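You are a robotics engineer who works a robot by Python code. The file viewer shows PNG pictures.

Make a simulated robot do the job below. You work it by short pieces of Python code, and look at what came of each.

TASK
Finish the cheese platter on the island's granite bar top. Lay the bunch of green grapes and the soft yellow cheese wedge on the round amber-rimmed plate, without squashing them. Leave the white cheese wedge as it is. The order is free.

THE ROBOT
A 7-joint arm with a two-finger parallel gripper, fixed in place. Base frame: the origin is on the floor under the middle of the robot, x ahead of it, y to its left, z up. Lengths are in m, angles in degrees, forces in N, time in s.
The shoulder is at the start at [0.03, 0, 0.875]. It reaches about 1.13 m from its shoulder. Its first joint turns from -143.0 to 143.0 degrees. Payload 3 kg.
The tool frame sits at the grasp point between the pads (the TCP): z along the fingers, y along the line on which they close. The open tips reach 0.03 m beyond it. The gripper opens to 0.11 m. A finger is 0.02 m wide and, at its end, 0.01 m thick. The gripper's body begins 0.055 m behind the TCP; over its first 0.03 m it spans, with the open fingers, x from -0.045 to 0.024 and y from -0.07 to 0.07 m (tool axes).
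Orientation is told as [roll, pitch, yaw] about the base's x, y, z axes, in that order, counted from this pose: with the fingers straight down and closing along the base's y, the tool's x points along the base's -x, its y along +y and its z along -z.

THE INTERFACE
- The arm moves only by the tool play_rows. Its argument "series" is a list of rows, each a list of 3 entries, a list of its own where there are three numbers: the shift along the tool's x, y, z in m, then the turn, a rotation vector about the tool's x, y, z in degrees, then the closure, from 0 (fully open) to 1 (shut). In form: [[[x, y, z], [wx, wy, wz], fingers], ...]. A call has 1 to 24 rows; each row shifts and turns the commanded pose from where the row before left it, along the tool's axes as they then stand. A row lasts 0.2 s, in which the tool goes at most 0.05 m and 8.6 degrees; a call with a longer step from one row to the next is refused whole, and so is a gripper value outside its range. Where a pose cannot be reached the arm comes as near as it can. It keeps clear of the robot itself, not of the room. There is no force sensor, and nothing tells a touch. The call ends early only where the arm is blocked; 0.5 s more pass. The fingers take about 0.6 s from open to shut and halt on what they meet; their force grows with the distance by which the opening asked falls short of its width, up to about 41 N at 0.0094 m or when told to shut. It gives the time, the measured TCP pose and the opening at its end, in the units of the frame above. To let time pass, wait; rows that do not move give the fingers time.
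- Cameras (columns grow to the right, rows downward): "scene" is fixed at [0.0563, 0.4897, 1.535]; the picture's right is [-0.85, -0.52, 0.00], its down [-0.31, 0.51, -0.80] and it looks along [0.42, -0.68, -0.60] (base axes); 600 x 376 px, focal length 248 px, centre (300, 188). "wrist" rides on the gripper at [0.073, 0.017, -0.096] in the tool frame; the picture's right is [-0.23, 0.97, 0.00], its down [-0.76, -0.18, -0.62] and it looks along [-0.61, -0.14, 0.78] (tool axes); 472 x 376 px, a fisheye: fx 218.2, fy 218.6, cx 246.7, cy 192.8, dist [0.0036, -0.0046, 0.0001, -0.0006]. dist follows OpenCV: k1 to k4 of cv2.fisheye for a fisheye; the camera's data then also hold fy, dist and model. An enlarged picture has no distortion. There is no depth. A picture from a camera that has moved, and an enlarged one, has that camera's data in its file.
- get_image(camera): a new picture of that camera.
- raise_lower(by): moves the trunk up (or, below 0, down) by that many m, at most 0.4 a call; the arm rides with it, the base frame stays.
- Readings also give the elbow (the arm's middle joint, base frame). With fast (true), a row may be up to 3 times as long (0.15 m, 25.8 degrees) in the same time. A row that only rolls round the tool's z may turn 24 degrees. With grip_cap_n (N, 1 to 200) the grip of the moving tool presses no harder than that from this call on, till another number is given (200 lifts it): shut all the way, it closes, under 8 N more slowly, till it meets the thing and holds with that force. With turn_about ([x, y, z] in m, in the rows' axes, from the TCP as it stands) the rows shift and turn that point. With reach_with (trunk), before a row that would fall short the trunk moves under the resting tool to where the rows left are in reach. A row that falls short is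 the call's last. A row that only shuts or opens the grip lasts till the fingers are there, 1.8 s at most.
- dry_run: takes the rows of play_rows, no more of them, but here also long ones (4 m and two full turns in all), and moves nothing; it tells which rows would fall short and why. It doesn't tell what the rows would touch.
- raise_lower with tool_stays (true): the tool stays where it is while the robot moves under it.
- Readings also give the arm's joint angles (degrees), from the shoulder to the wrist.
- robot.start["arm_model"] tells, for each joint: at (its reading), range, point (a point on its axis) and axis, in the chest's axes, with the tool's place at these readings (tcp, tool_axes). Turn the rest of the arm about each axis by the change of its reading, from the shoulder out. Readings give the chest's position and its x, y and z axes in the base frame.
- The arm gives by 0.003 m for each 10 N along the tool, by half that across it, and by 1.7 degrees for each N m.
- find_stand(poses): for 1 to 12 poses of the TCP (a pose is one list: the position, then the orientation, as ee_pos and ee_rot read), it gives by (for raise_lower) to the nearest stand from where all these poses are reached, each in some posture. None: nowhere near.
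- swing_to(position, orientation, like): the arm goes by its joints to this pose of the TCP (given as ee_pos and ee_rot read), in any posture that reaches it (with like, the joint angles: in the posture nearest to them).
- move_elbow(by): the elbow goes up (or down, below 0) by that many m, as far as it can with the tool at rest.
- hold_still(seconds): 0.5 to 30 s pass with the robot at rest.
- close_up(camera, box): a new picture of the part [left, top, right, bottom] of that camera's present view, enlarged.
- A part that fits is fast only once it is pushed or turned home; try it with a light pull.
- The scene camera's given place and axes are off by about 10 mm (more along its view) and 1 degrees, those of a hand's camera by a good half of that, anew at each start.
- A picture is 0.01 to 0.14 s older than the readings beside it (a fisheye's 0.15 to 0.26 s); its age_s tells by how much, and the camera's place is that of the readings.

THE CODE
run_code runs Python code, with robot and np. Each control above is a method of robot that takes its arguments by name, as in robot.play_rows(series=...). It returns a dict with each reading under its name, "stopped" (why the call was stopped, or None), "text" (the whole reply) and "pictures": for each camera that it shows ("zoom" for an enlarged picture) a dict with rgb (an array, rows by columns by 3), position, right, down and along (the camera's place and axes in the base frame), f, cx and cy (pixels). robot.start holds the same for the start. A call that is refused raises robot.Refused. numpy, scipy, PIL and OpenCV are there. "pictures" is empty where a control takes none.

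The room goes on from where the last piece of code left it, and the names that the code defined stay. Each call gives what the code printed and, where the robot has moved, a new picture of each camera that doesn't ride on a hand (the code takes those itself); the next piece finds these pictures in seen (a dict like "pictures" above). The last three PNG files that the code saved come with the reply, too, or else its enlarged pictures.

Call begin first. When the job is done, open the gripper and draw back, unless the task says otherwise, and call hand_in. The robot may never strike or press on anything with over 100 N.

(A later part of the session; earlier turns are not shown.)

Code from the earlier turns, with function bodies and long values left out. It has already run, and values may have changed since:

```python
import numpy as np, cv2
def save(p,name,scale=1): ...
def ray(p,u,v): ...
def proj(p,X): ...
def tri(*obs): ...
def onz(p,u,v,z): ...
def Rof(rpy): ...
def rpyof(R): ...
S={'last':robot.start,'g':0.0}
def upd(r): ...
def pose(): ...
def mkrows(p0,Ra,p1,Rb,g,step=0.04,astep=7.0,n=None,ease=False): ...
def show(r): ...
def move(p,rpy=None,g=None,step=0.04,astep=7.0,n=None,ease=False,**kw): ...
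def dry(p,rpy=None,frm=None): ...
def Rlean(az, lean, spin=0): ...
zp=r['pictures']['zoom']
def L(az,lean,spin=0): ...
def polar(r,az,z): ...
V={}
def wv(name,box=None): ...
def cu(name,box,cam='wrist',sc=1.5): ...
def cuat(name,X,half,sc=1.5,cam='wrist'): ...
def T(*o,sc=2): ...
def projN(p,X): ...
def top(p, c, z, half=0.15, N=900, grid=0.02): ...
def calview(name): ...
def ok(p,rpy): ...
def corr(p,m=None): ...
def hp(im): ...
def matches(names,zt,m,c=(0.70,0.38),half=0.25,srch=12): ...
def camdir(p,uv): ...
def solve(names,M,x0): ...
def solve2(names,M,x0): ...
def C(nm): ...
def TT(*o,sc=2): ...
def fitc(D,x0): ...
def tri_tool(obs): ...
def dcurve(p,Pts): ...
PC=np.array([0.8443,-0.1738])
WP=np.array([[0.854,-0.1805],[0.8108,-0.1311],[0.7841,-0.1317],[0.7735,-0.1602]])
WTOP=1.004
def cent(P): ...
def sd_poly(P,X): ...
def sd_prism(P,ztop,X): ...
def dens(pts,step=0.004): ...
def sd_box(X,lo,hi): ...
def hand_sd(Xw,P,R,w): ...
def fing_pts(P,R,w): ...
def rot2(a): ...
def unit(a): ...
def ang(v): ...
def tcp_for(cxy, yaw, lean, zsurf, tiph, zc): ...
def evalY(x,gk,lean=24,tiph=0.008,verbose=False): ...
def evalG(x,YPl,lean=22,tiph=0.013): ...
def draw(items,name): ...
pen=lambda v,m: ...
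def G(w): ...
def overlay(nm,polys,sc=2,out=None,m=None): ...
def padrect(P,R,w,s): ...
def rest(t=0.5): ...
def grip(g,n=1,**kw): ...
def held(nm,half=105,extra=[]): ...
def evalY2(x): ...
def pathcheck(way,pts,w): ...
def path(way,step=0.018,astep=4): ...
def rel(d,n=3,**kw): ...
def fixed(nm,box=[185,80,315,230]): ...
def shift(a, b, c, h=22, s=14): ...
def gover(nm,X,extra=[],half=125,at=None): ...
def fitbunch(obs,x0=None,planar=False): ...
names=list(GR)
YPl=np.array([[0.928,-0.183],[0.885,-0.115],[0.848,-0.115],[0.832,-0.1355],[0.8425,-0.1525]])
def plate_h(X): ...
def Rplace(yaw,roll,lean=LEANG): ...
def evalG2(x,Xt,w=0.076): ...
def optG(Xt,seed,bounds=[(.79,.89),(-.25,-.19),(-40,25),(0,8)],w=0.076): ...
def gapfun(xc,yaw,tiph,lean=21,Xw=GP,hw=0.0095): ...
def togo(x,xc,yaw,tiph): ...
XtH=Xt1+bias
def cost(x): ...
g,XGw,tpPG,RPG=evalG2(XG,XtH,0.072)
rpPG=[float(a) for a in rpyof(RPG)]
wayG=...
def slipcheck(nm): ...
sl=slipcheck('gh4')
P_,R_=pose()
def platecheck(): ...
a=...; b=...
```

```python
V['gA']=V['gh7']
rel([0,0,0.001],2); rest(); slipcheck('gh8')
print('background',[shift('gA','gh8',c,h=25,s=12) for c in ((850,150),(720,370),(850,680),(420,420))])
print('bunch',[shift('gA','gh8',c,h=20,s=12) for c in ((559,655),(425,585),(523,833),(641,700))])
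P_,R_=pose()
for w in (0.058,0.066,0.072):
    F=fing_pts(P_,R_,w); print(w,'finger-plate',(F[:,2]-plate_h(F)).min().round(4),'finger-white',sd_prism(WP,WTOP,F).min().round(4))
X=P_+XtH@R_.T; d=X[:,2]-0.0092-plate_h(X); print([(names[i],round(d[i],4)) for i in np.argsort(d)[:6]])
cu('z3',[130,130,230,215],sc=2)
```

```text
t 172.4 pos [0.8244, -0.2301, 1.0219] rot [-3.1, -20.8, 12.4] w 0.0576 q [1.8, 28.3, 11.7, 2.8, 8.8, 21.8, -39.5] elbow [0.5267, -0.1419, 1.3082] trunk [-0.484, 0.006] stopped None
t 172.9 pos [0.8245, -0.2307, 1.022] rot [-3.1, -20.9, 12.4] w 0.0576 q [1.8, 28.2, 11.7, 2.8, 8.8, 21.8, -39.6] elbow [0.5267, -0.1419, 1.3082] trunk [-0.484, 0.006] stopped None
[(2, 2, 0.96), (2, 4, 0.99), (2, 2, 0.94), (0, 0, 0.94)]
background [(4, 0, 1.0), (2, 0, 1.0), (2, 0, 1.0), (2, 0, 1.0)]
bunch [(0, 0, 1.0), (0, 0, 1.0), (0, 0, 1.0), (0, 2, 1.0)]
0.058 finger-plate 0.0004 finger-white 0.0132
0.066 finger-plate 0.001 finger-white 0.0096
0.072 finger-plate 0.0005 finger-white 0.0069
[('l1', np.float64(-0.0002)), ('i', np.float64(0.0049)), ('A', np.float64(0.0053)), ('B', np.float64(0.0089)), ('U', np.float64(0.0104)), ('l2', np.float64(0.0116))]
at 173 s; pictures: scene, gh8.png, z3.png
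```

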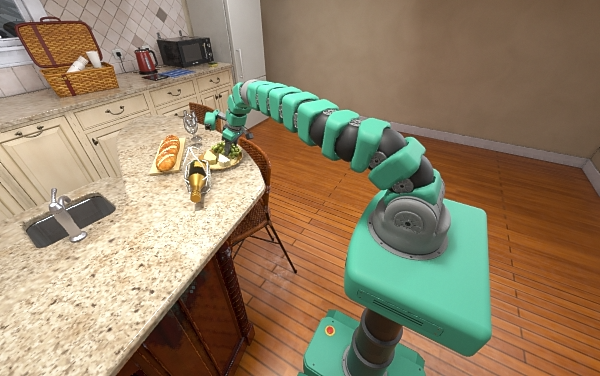

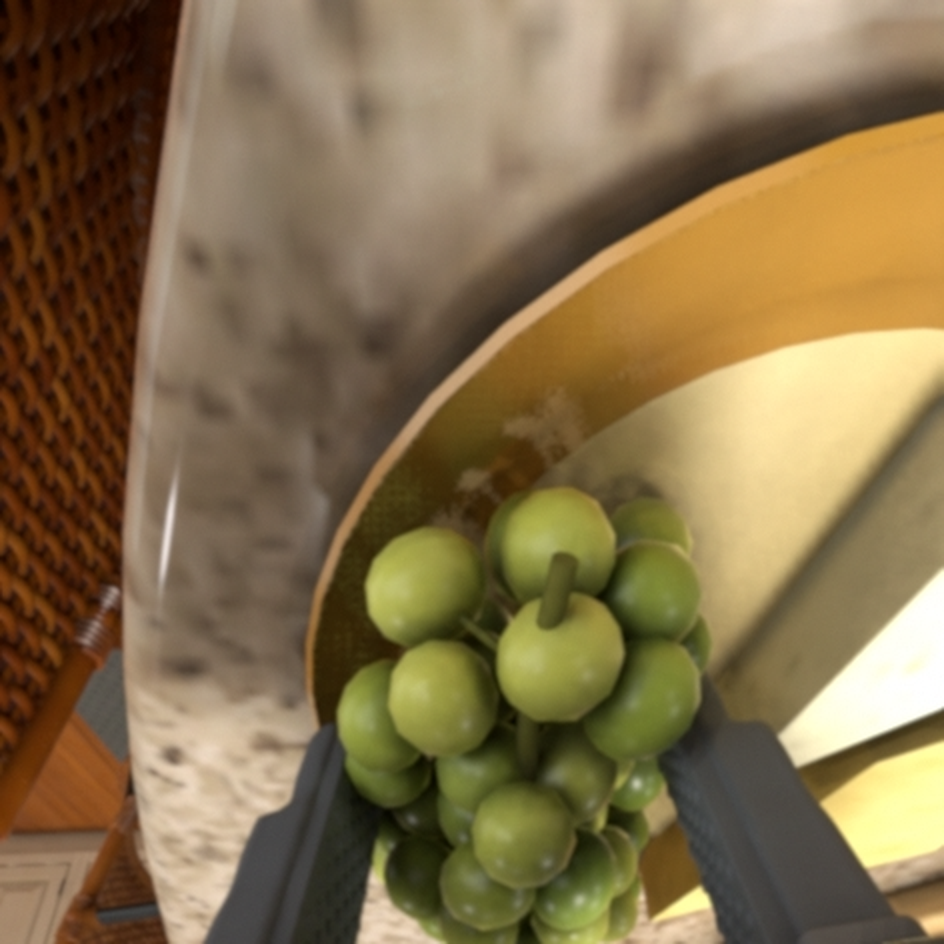

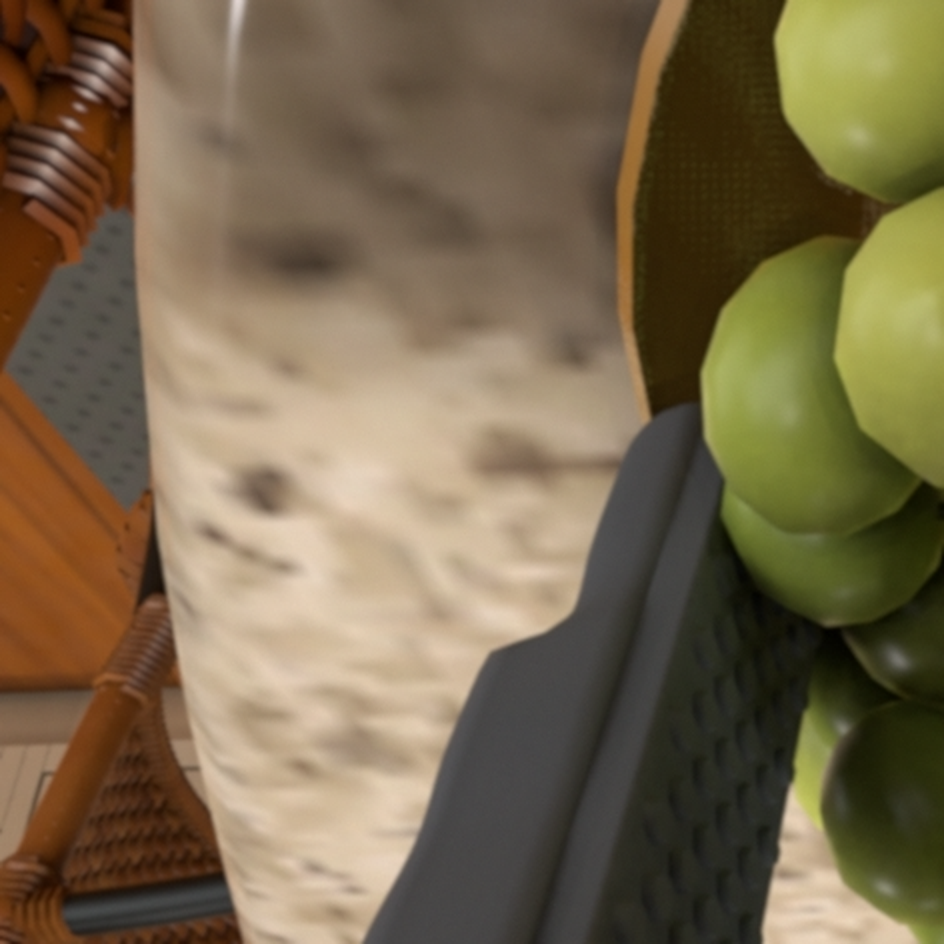

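```python
rel([0,0,0.0005],1)
grip(1.0,4,grip_cap_n=1); rest(1.0); slipcheck('gh8')
grip(G(0.064),2,grip_cap_n=4); rest(0.5)
grip(G(0.071),2); rest(1.0); slipcheck('gh9'); platecheck()
```

```text
t 173.4 pos [0.8241, -0.2305, 1.0221] rot [-3.1, -20.9, 12.4] w 0.0576 q [1.8, 28.2, 11.7, 2.9, 8.7, 21.7, -39.6] elbow [0.5231, -0.1447, 1.3076] trunk [-0.484, 0.006] stopped None
t 174.6 pos [0.8243, -0.2298, 1.0223] rot [-2.9, -20.8, 12.3] w 0.0581 q [1.8, 28.3, 11.7, 2.7, 8.9, 21.9, -39.5] elbow [0.5267, -0.1435, 1.3059] trunk [-0.484, 0.006] stopped None
t 175.6 pos [0.8242, -0.2298, 1.0223] rot [-3.4, -20.7, 12.5] w 0.0581 q [1.6, 28.2, 11.7, 2.9, 8.4, 21.7, -39.3] elbow [0.5257, -0.1453, 1.3107] trunk [-0.484, 0.006] stopped None
[(2, 0, 0.96), (2, 4, 0.99), (2, 2, 0.94), (2, -2, 0.94)]
t 177.0 pos [0.8246, -0.2294, 1.0207] rot [-3.3, -20.8, 12.3] w 0.0638 q [1.8, 28.2, 11.7, 2.9, 8.6, 21.6, -39.5] elbow [0.5257, -0.1432, 1.3087] trunk [-0.484, 0.006] stopped None
t 177.5 pos [0.8246, -0.2294, 1.0207] rot [-3.3, -20.9, 12.3] w 0.0638 q [1.8, 28.2, 11.7, 2.9, 8.6, 21.6, -39.5] elbow [0.5257, -0.1432, 1.3087] trunk [-0.484, 0.006] stopped None
t 178.3 pos [0.8248, -0.2282, 1.0214] rot [-3.3, -20.8, 12.3] w 0.0711 q [1.7, 28.2, 11.7, 2.9, 8.6, 21.7, -39.4] elbow [0.5269, -0.1444, 1.3084] trunk [-0.484, 0.006] stopped None
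t 179.3 pos [0.8248, -0.2282, 1.0213] rot [-3.3, -20.8, 12.3] w 0.0711 q [1.7, 28.2, 11.7, 2.9, 8.6, 21.7, -39.4] elbow [0.5269, -0.1444, 1.3084] trunk [-0.484, 0.006] stopped None
[(-12, -10, 0.96), (-4, -16, 0.98), (-24, -10, 0.88), (-8, -12, 0.9)]
plate [(0, 0, 1.0), (0, 0, 1.0), (0, 0, 1.0), (0, 2, 0.85)]
at 179 s; pictures: scene, gh8.png, gh9.png, s1.png
```

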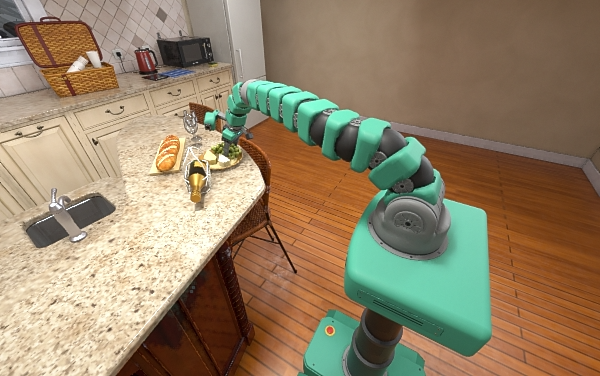

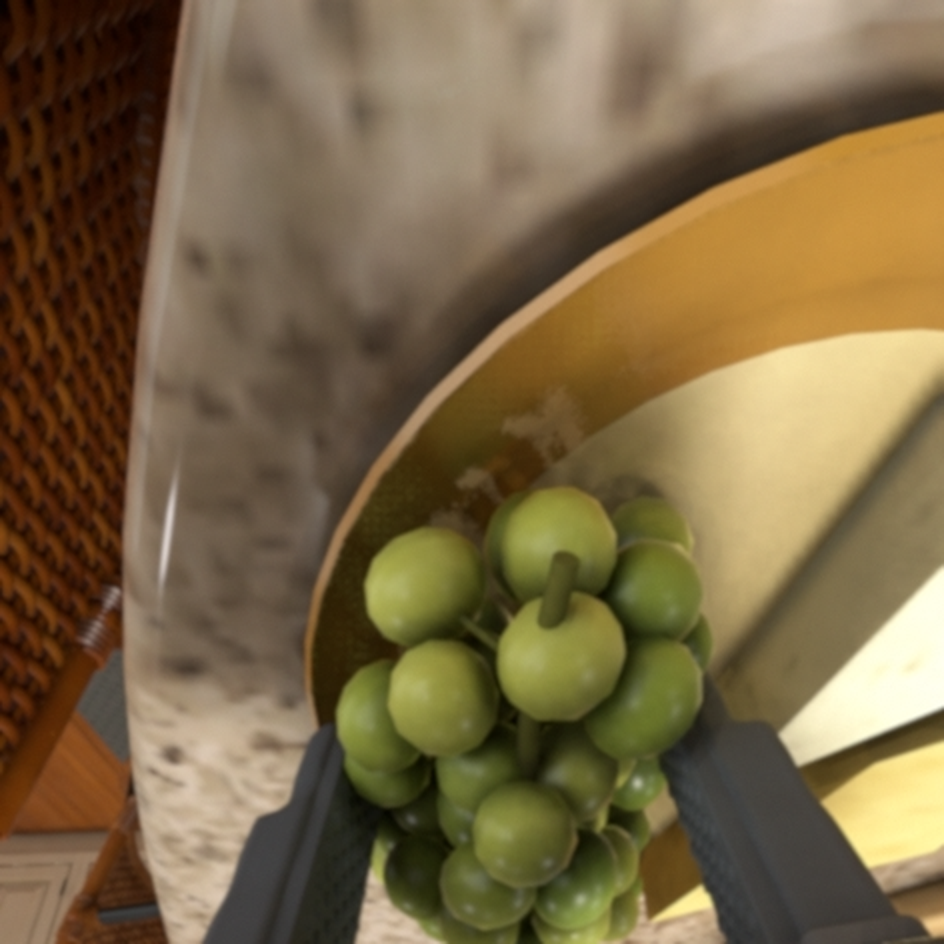

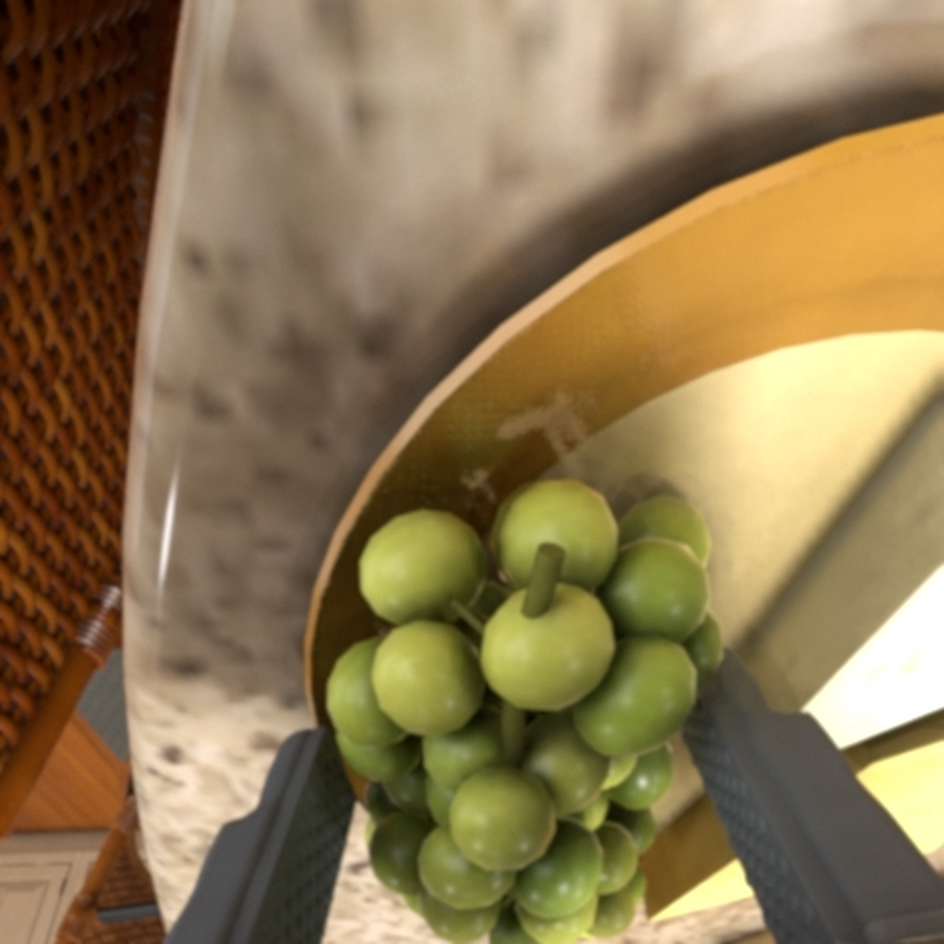

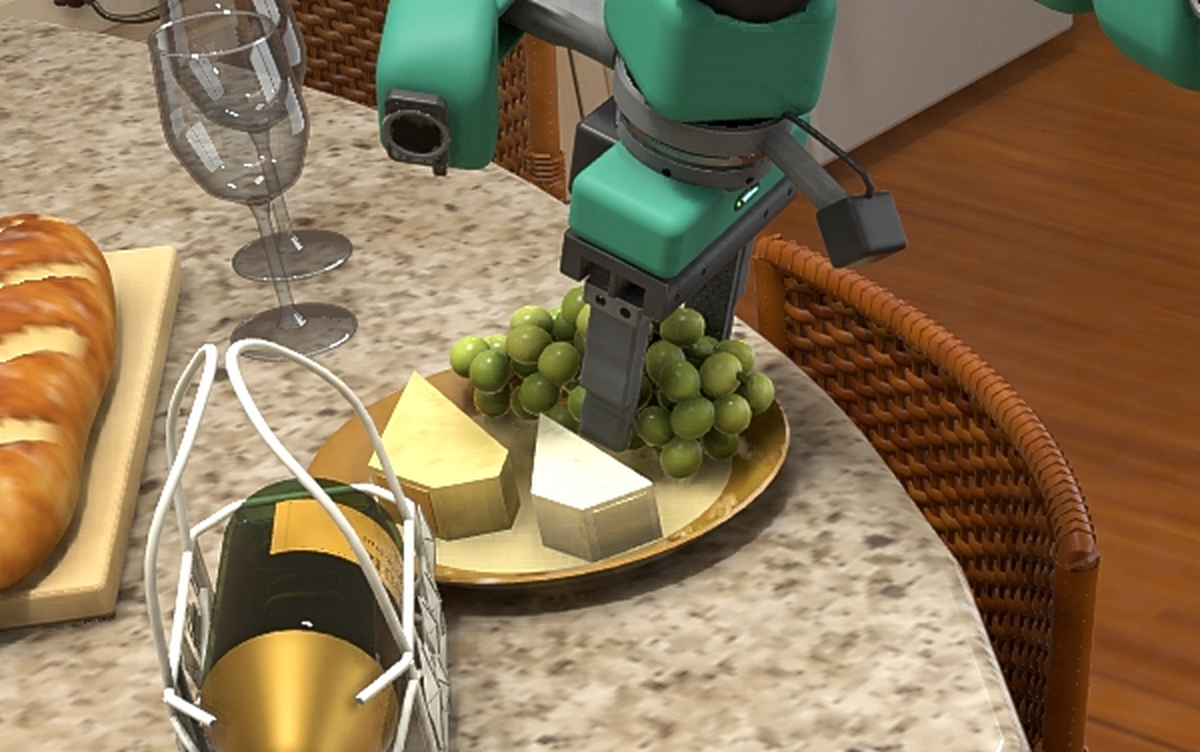

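```python
grip(G(0.075),2)
P_,R_=pose()
rel(-R_[:,2]*0.008,4); rest(); slipcheck('gh8'); platecheck()
rel(-R_[:,2]*0.016,6); rest()
grip(G(0.09),2)
rel(-R_[:,2]*0.045,8); rest(1.0)
fixed('gh9',[130,10,360,230]); platecheck()
```

```text
t 179.9 pos [0.8236, -0.2283, 1.0211] rot [-3.2, -20.6, 12.3] w 0.0753 q [1.8, 28.2, 11.7, 2.8, 8.6, 21.8, -39.4] elbow [0.5274, -0.1427, 1.3074] trunk [-0.484, 0.006] stopped None
t 181.2 pos [0.8226, -0.229, 1.0289] rot [-3.2, -20.6, 12.3] w 0.0753 q [1.6, 27.7, 11.8, 3.2, 8.0, 21.7, -39.4] elbow [0.5236, -0.1452, 1.3142] trunk [-0.484, 0.006] stopped None
t 181.7 pos [0.8226, -0.2294, 1.0289] rot [-3.2, -20.6, 12.3] w 0.0753 q [1.7, 27.8, 11.8, 3.2, 8.0, 21.7, -39.5] elbow [0.523, -0.1467, 1.3168] trunk [-0.484, 0.006] stopped None
[(-16, -36, 0.95), (2, -36, 0.98), (-26, -38, 0.82), (-18, -36, 0.87)]
plate [(0, 0, 1.0), (0, 0, 1.0), (0, 0, 1.0), (0, 2, 0.84)]
t 183.2 pos [0.8149, -0.2295, 1.0436] rot [-3.2, -20.8, 12.2] w 0.0753 q [1.5, 26.6, 12.1, 4.2, 6.7, 21.4, -39.7] elbow [0.5171, -0.1461, 1.3355] trunk [-0.484, 0.006] stopped None
t 183.7 pos [0.8149, -0.2293, 1.0438] rot [-3.2, -20.8, 12.2] w 0.0753 q [1.5, 26.7, 12.1, 4.2, 6.7, 21.4, -39.7] elbow [0.5171, -0.1461, 1.3355] trunk [-0.484, 0.006] stopped None
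t 184.5 pos [0.8144, -0.229, 1.0436] rot [-3.2, -20.7, 12.3] w 0.0902 q [1.4, 26.6, 12.1, 4.2, 6.6, 21.4, -39.7] elbow [0.5183, -0.1439, 1.3348] trunk [-0.484, 0.006] stopped None
t 186.5 pos [0.7988, -0.2305, 1.0862] rot [-3.2, -20.8, 12.4] w 0.0902 q [1.4, 24.1, 12.6, 6.1, 3.3, 21.1, -39.4] elbow [0.5042, -0.148, 1.3807] trunk [-0.484, 0.006] stopped None
t 187.5 pos [0.7991, -0.2306, 1.086] rot [-3.2, -20.7, 12.4] w 0.0902 q [1.4, 24.1, 12.5, 6.1, 3.3, 21.1, -39.4] elbow [0.5032, -0.1502, 1.3794] trunk [-0.484, 0.006] stopped None
plate [(0, 0, 1.0), (0, 0, 1.0), (0, 0, 1.0), (0, 2, 0.8)]
at 187 s; pictures: scene, gh8.png, gh9.png, s1.png
```

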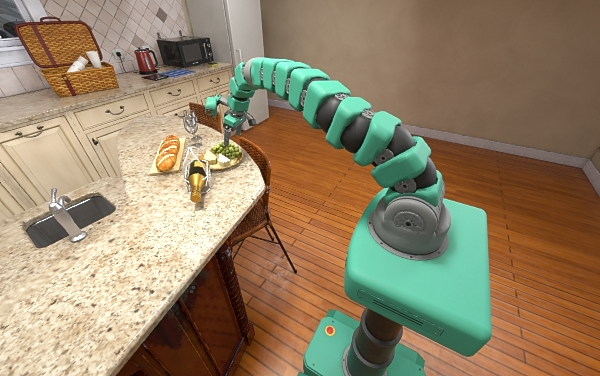

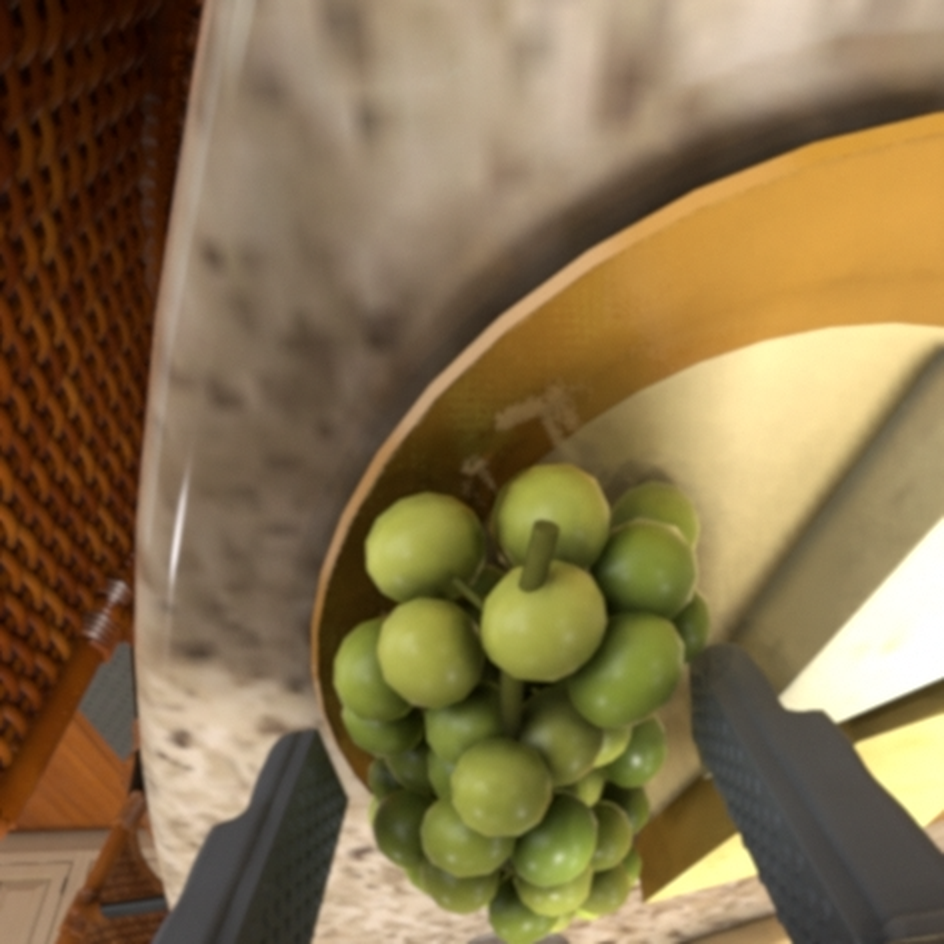

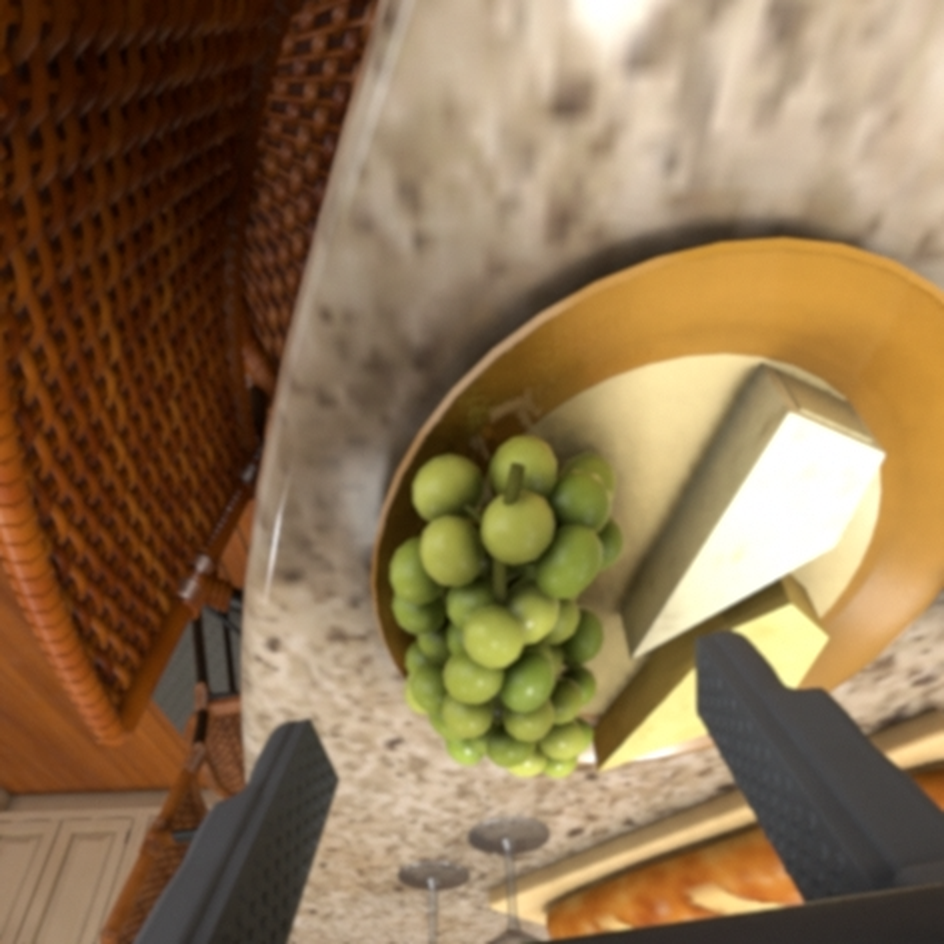

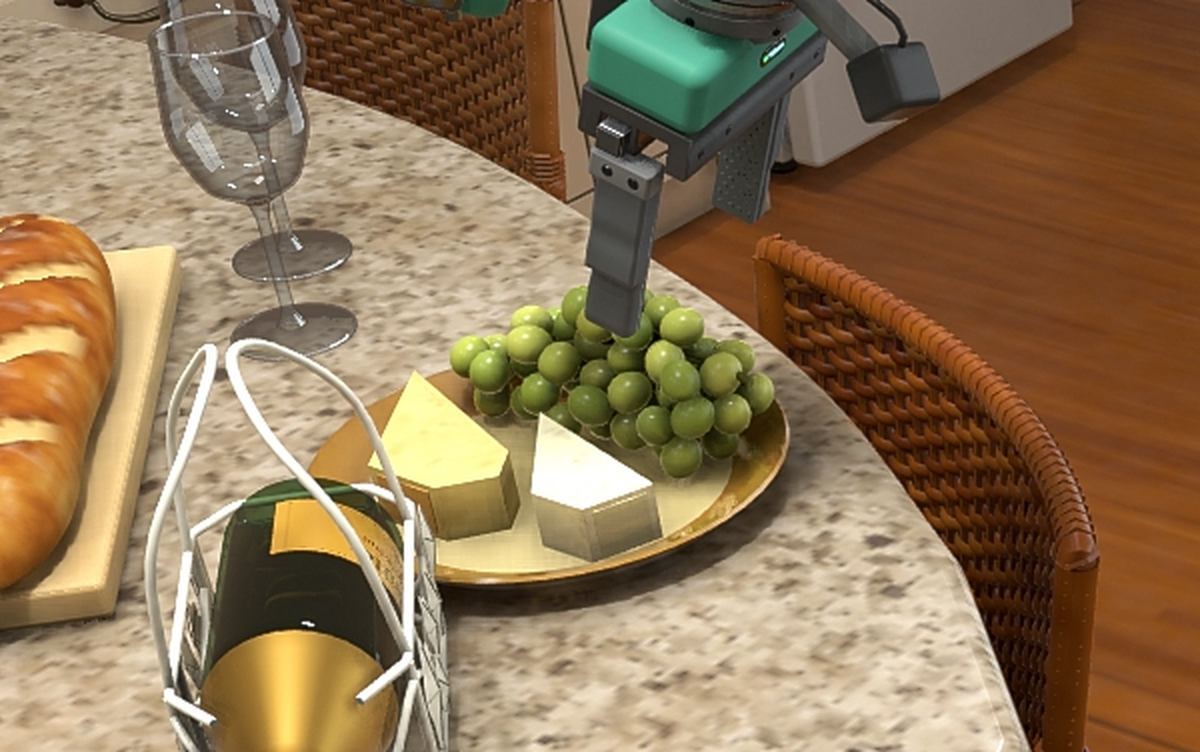

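```python
S['g']=0.0
path([([0.785,-0.225,1.15],L(0,22)),(polar(0.72,-13,1.28),L(-13,22))],step=0.025); rest(1.0)
cu('fin0',[170,125,260,205],cam='scene')
rest(5.0)
cu('finw',[192,15,322,130],sc=2)
path([(polar(0.60,-10,1.36),L(-10,15))],step=0.03); rest(1.0)
cu('fin1',[170,125,260,205],cam='scene')
A_=np.asarray(zp['rgb']).astype(float); B_=np.asarray(V['fin1']['rgb']).astype(float); C_=np.asarray(V['fin0']['rgb']).astype(float)
V['zp']=zp
print('white wedge, basket, bottle, glass, bread vs start',[shift('zp','fin1',(c[0]/1.5*2,c[1]/1.5*2),h=14,s=8) for c in ((520,262),(290,175),(315,490),(320,145),(120,230),(470,305))])
print('grapes over the wait',[shift('fin0','fin1',(c[0]/1.5*2,c[1]/1.5*2),h=16,s=8) for c in ((590,205),(480,170),(430,215))])
import os; os.remove('fin0.png')
```

```text
t 189.9 pos [0.7316, -0.1636, 1.2801] rot [0.3, -22.2, -13.2] w 0.1102 q [-2.2, 14.1, 10.7, 12.2, -15.9, 21.6, 1.4] elbow [0.4167, -0.0942, 1.5493] trunk [-0.484, 0.006] stopped None
t 190.9 pos [0.7316, -0.1632, 1.2804] rot [0.3, -22.2, -13.1] w 0.1102 q [-2.2, 14.1, 10.7, 12.1, -15.8, 21.7, 1.2] elbow [0.4167, -0.0942, 1.5493] trunk [-0.484, 0.006] stopped None
t 195.9 pos [0.7316, -0.1632, 1.2804] rot [0.3, -22.2, -13.1] w 0.1102 q [-2.2, 14.1, 10.7, 12.1, -15.8, 21.7, 1.2] elbow [0.4167, -0.0942, 1.5493] trunk [-0.484, 0.006] stopped None
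t 197.3 pos [0.621, -0.1051, 1.3612] rot [0.0, -15.5, -10.3] w 0.1102 q [-1.9, 8.1, 8.1, 16.0, -16.2, 25.2, 5.3] elbow [0.3239, -0.0688, 1.6332] trunk [-0.484, 0.006] stopped None
t 198.3 pos [0.621, -0.1021, 1.3597] rot [-0.1, -14.9, -10.3] w 0.1102 q [-2.0, 8.3, 8.1, 15.8, -16.1, 25.4, 5.2] elbow [0.3262, -0.0709, 1.6314] trunk [-0.484, 0.006] stopped None
white wedge, basket, bottle, glass, bread vs start [(0, 0, 1.0), (0, 0, 1.0), (0, 0, 1.0), (0, 0, 1.0), (0, 0, 1.0), (0, 0, 0.99)]
grapes over the wait [(0, 0, 0.97), (0, 0, 1.0), (0, 0, 1.0)]
at 198 s; pictures: scene, finw.png, fin1.png
```

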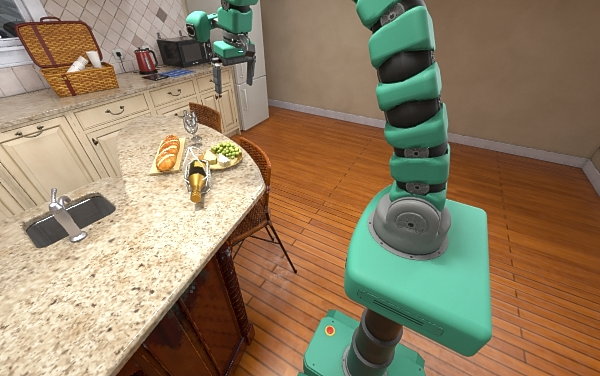

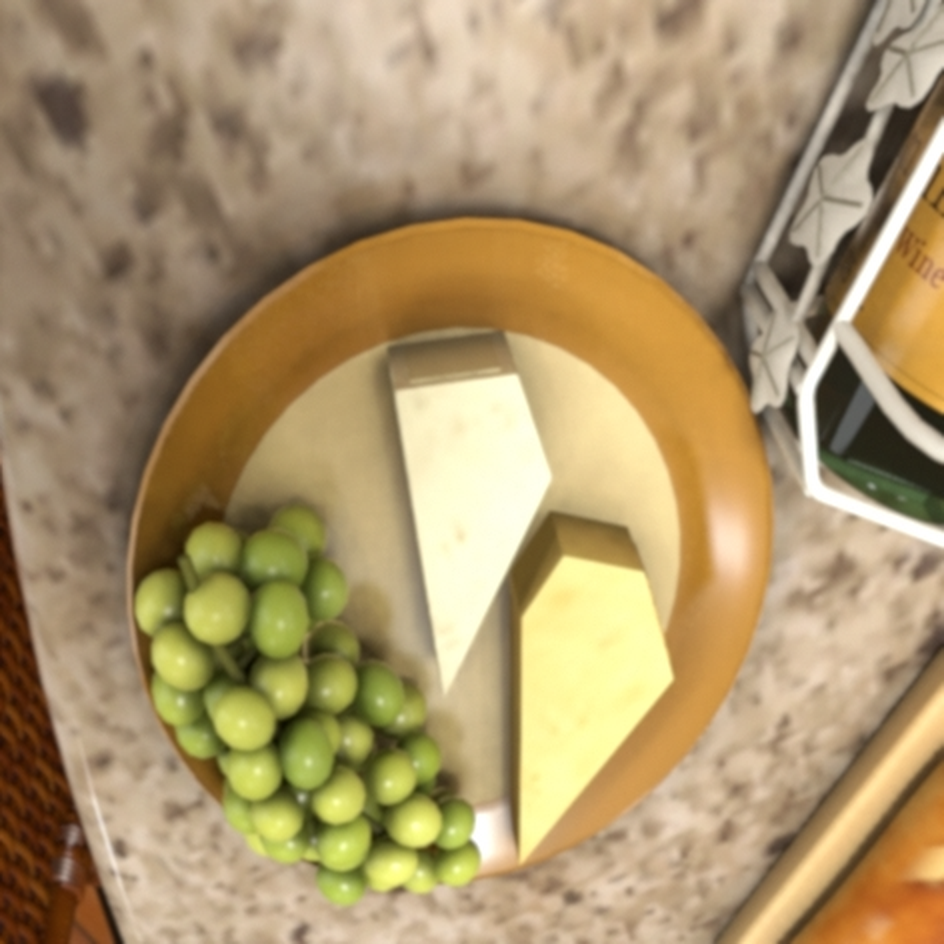

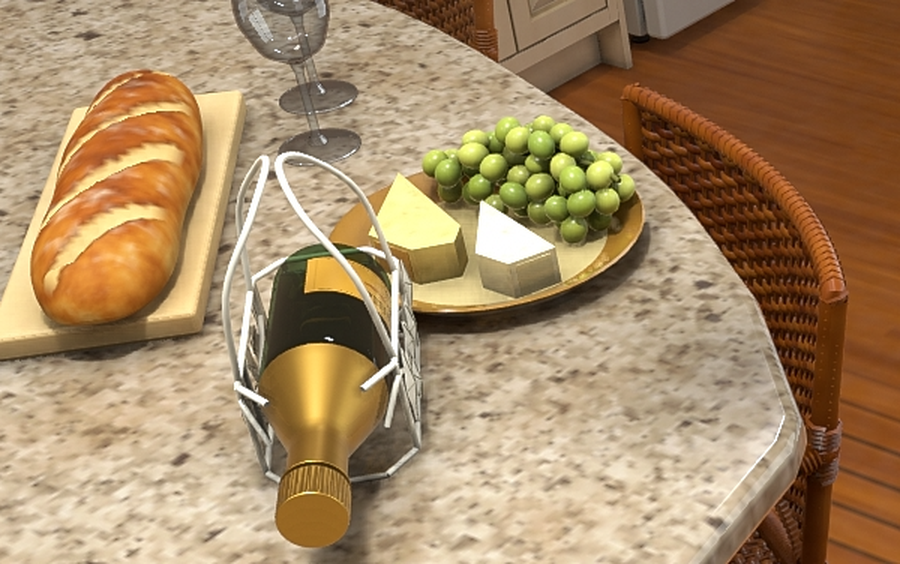

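```python
of=dict(A=(162,602),B=(215,548),C=(183,657),D=(217,608),G=(274,557),H=(280,618),K=(243,718),O=(307,751),N=(252,770),l1=(297,531),L=(281,686),I=(320,590),Q=(377,692),P=(331,683),T=(275,816),W=(337,795),X=(343,843),Y=(392,775),a=(412,820),b=(390,864),c=(450,822),d=(455,863),Z=(340,883),j=(417,758),i=(402,708),E=(178,698))
xf,Xf=fitbunch({'finw':of},np.r_[0.085,-0.50,0.006,0,0,0.2])
rr=np.linalg.norm(Xf[:,:2]-PC,axis=1)
print('bunch centre',Xf.mean(0).round(4),'from plate centre',np.linalg.norm(Xf[:,:2].mean(0)-PC).round(4),'farthest berry centre',rr.max().round(4),'rim 0.097')
print('gap to white',(sd_prism(WP,WTOP,Xf).min()-0.009).round(4),'to yellow',(sd_prism(YPl,1.002,Xf).min()-0.009).round(4))
```

```text
t [ 0.0889 -0.5034  0.0048] rot [-0.7  0.2 10. ] rms 1.5
bunch centre [ 0.8463 -0.2245  1.0083] from plate centre 0.0508 farthest berry centre 0.0892 rim 0.097
gap to white 0.0093 to yellow 0.013
at 198 s; pictures: none, as the robot has not moved
```

Request:
hand_in()

```text
Handed in.
```

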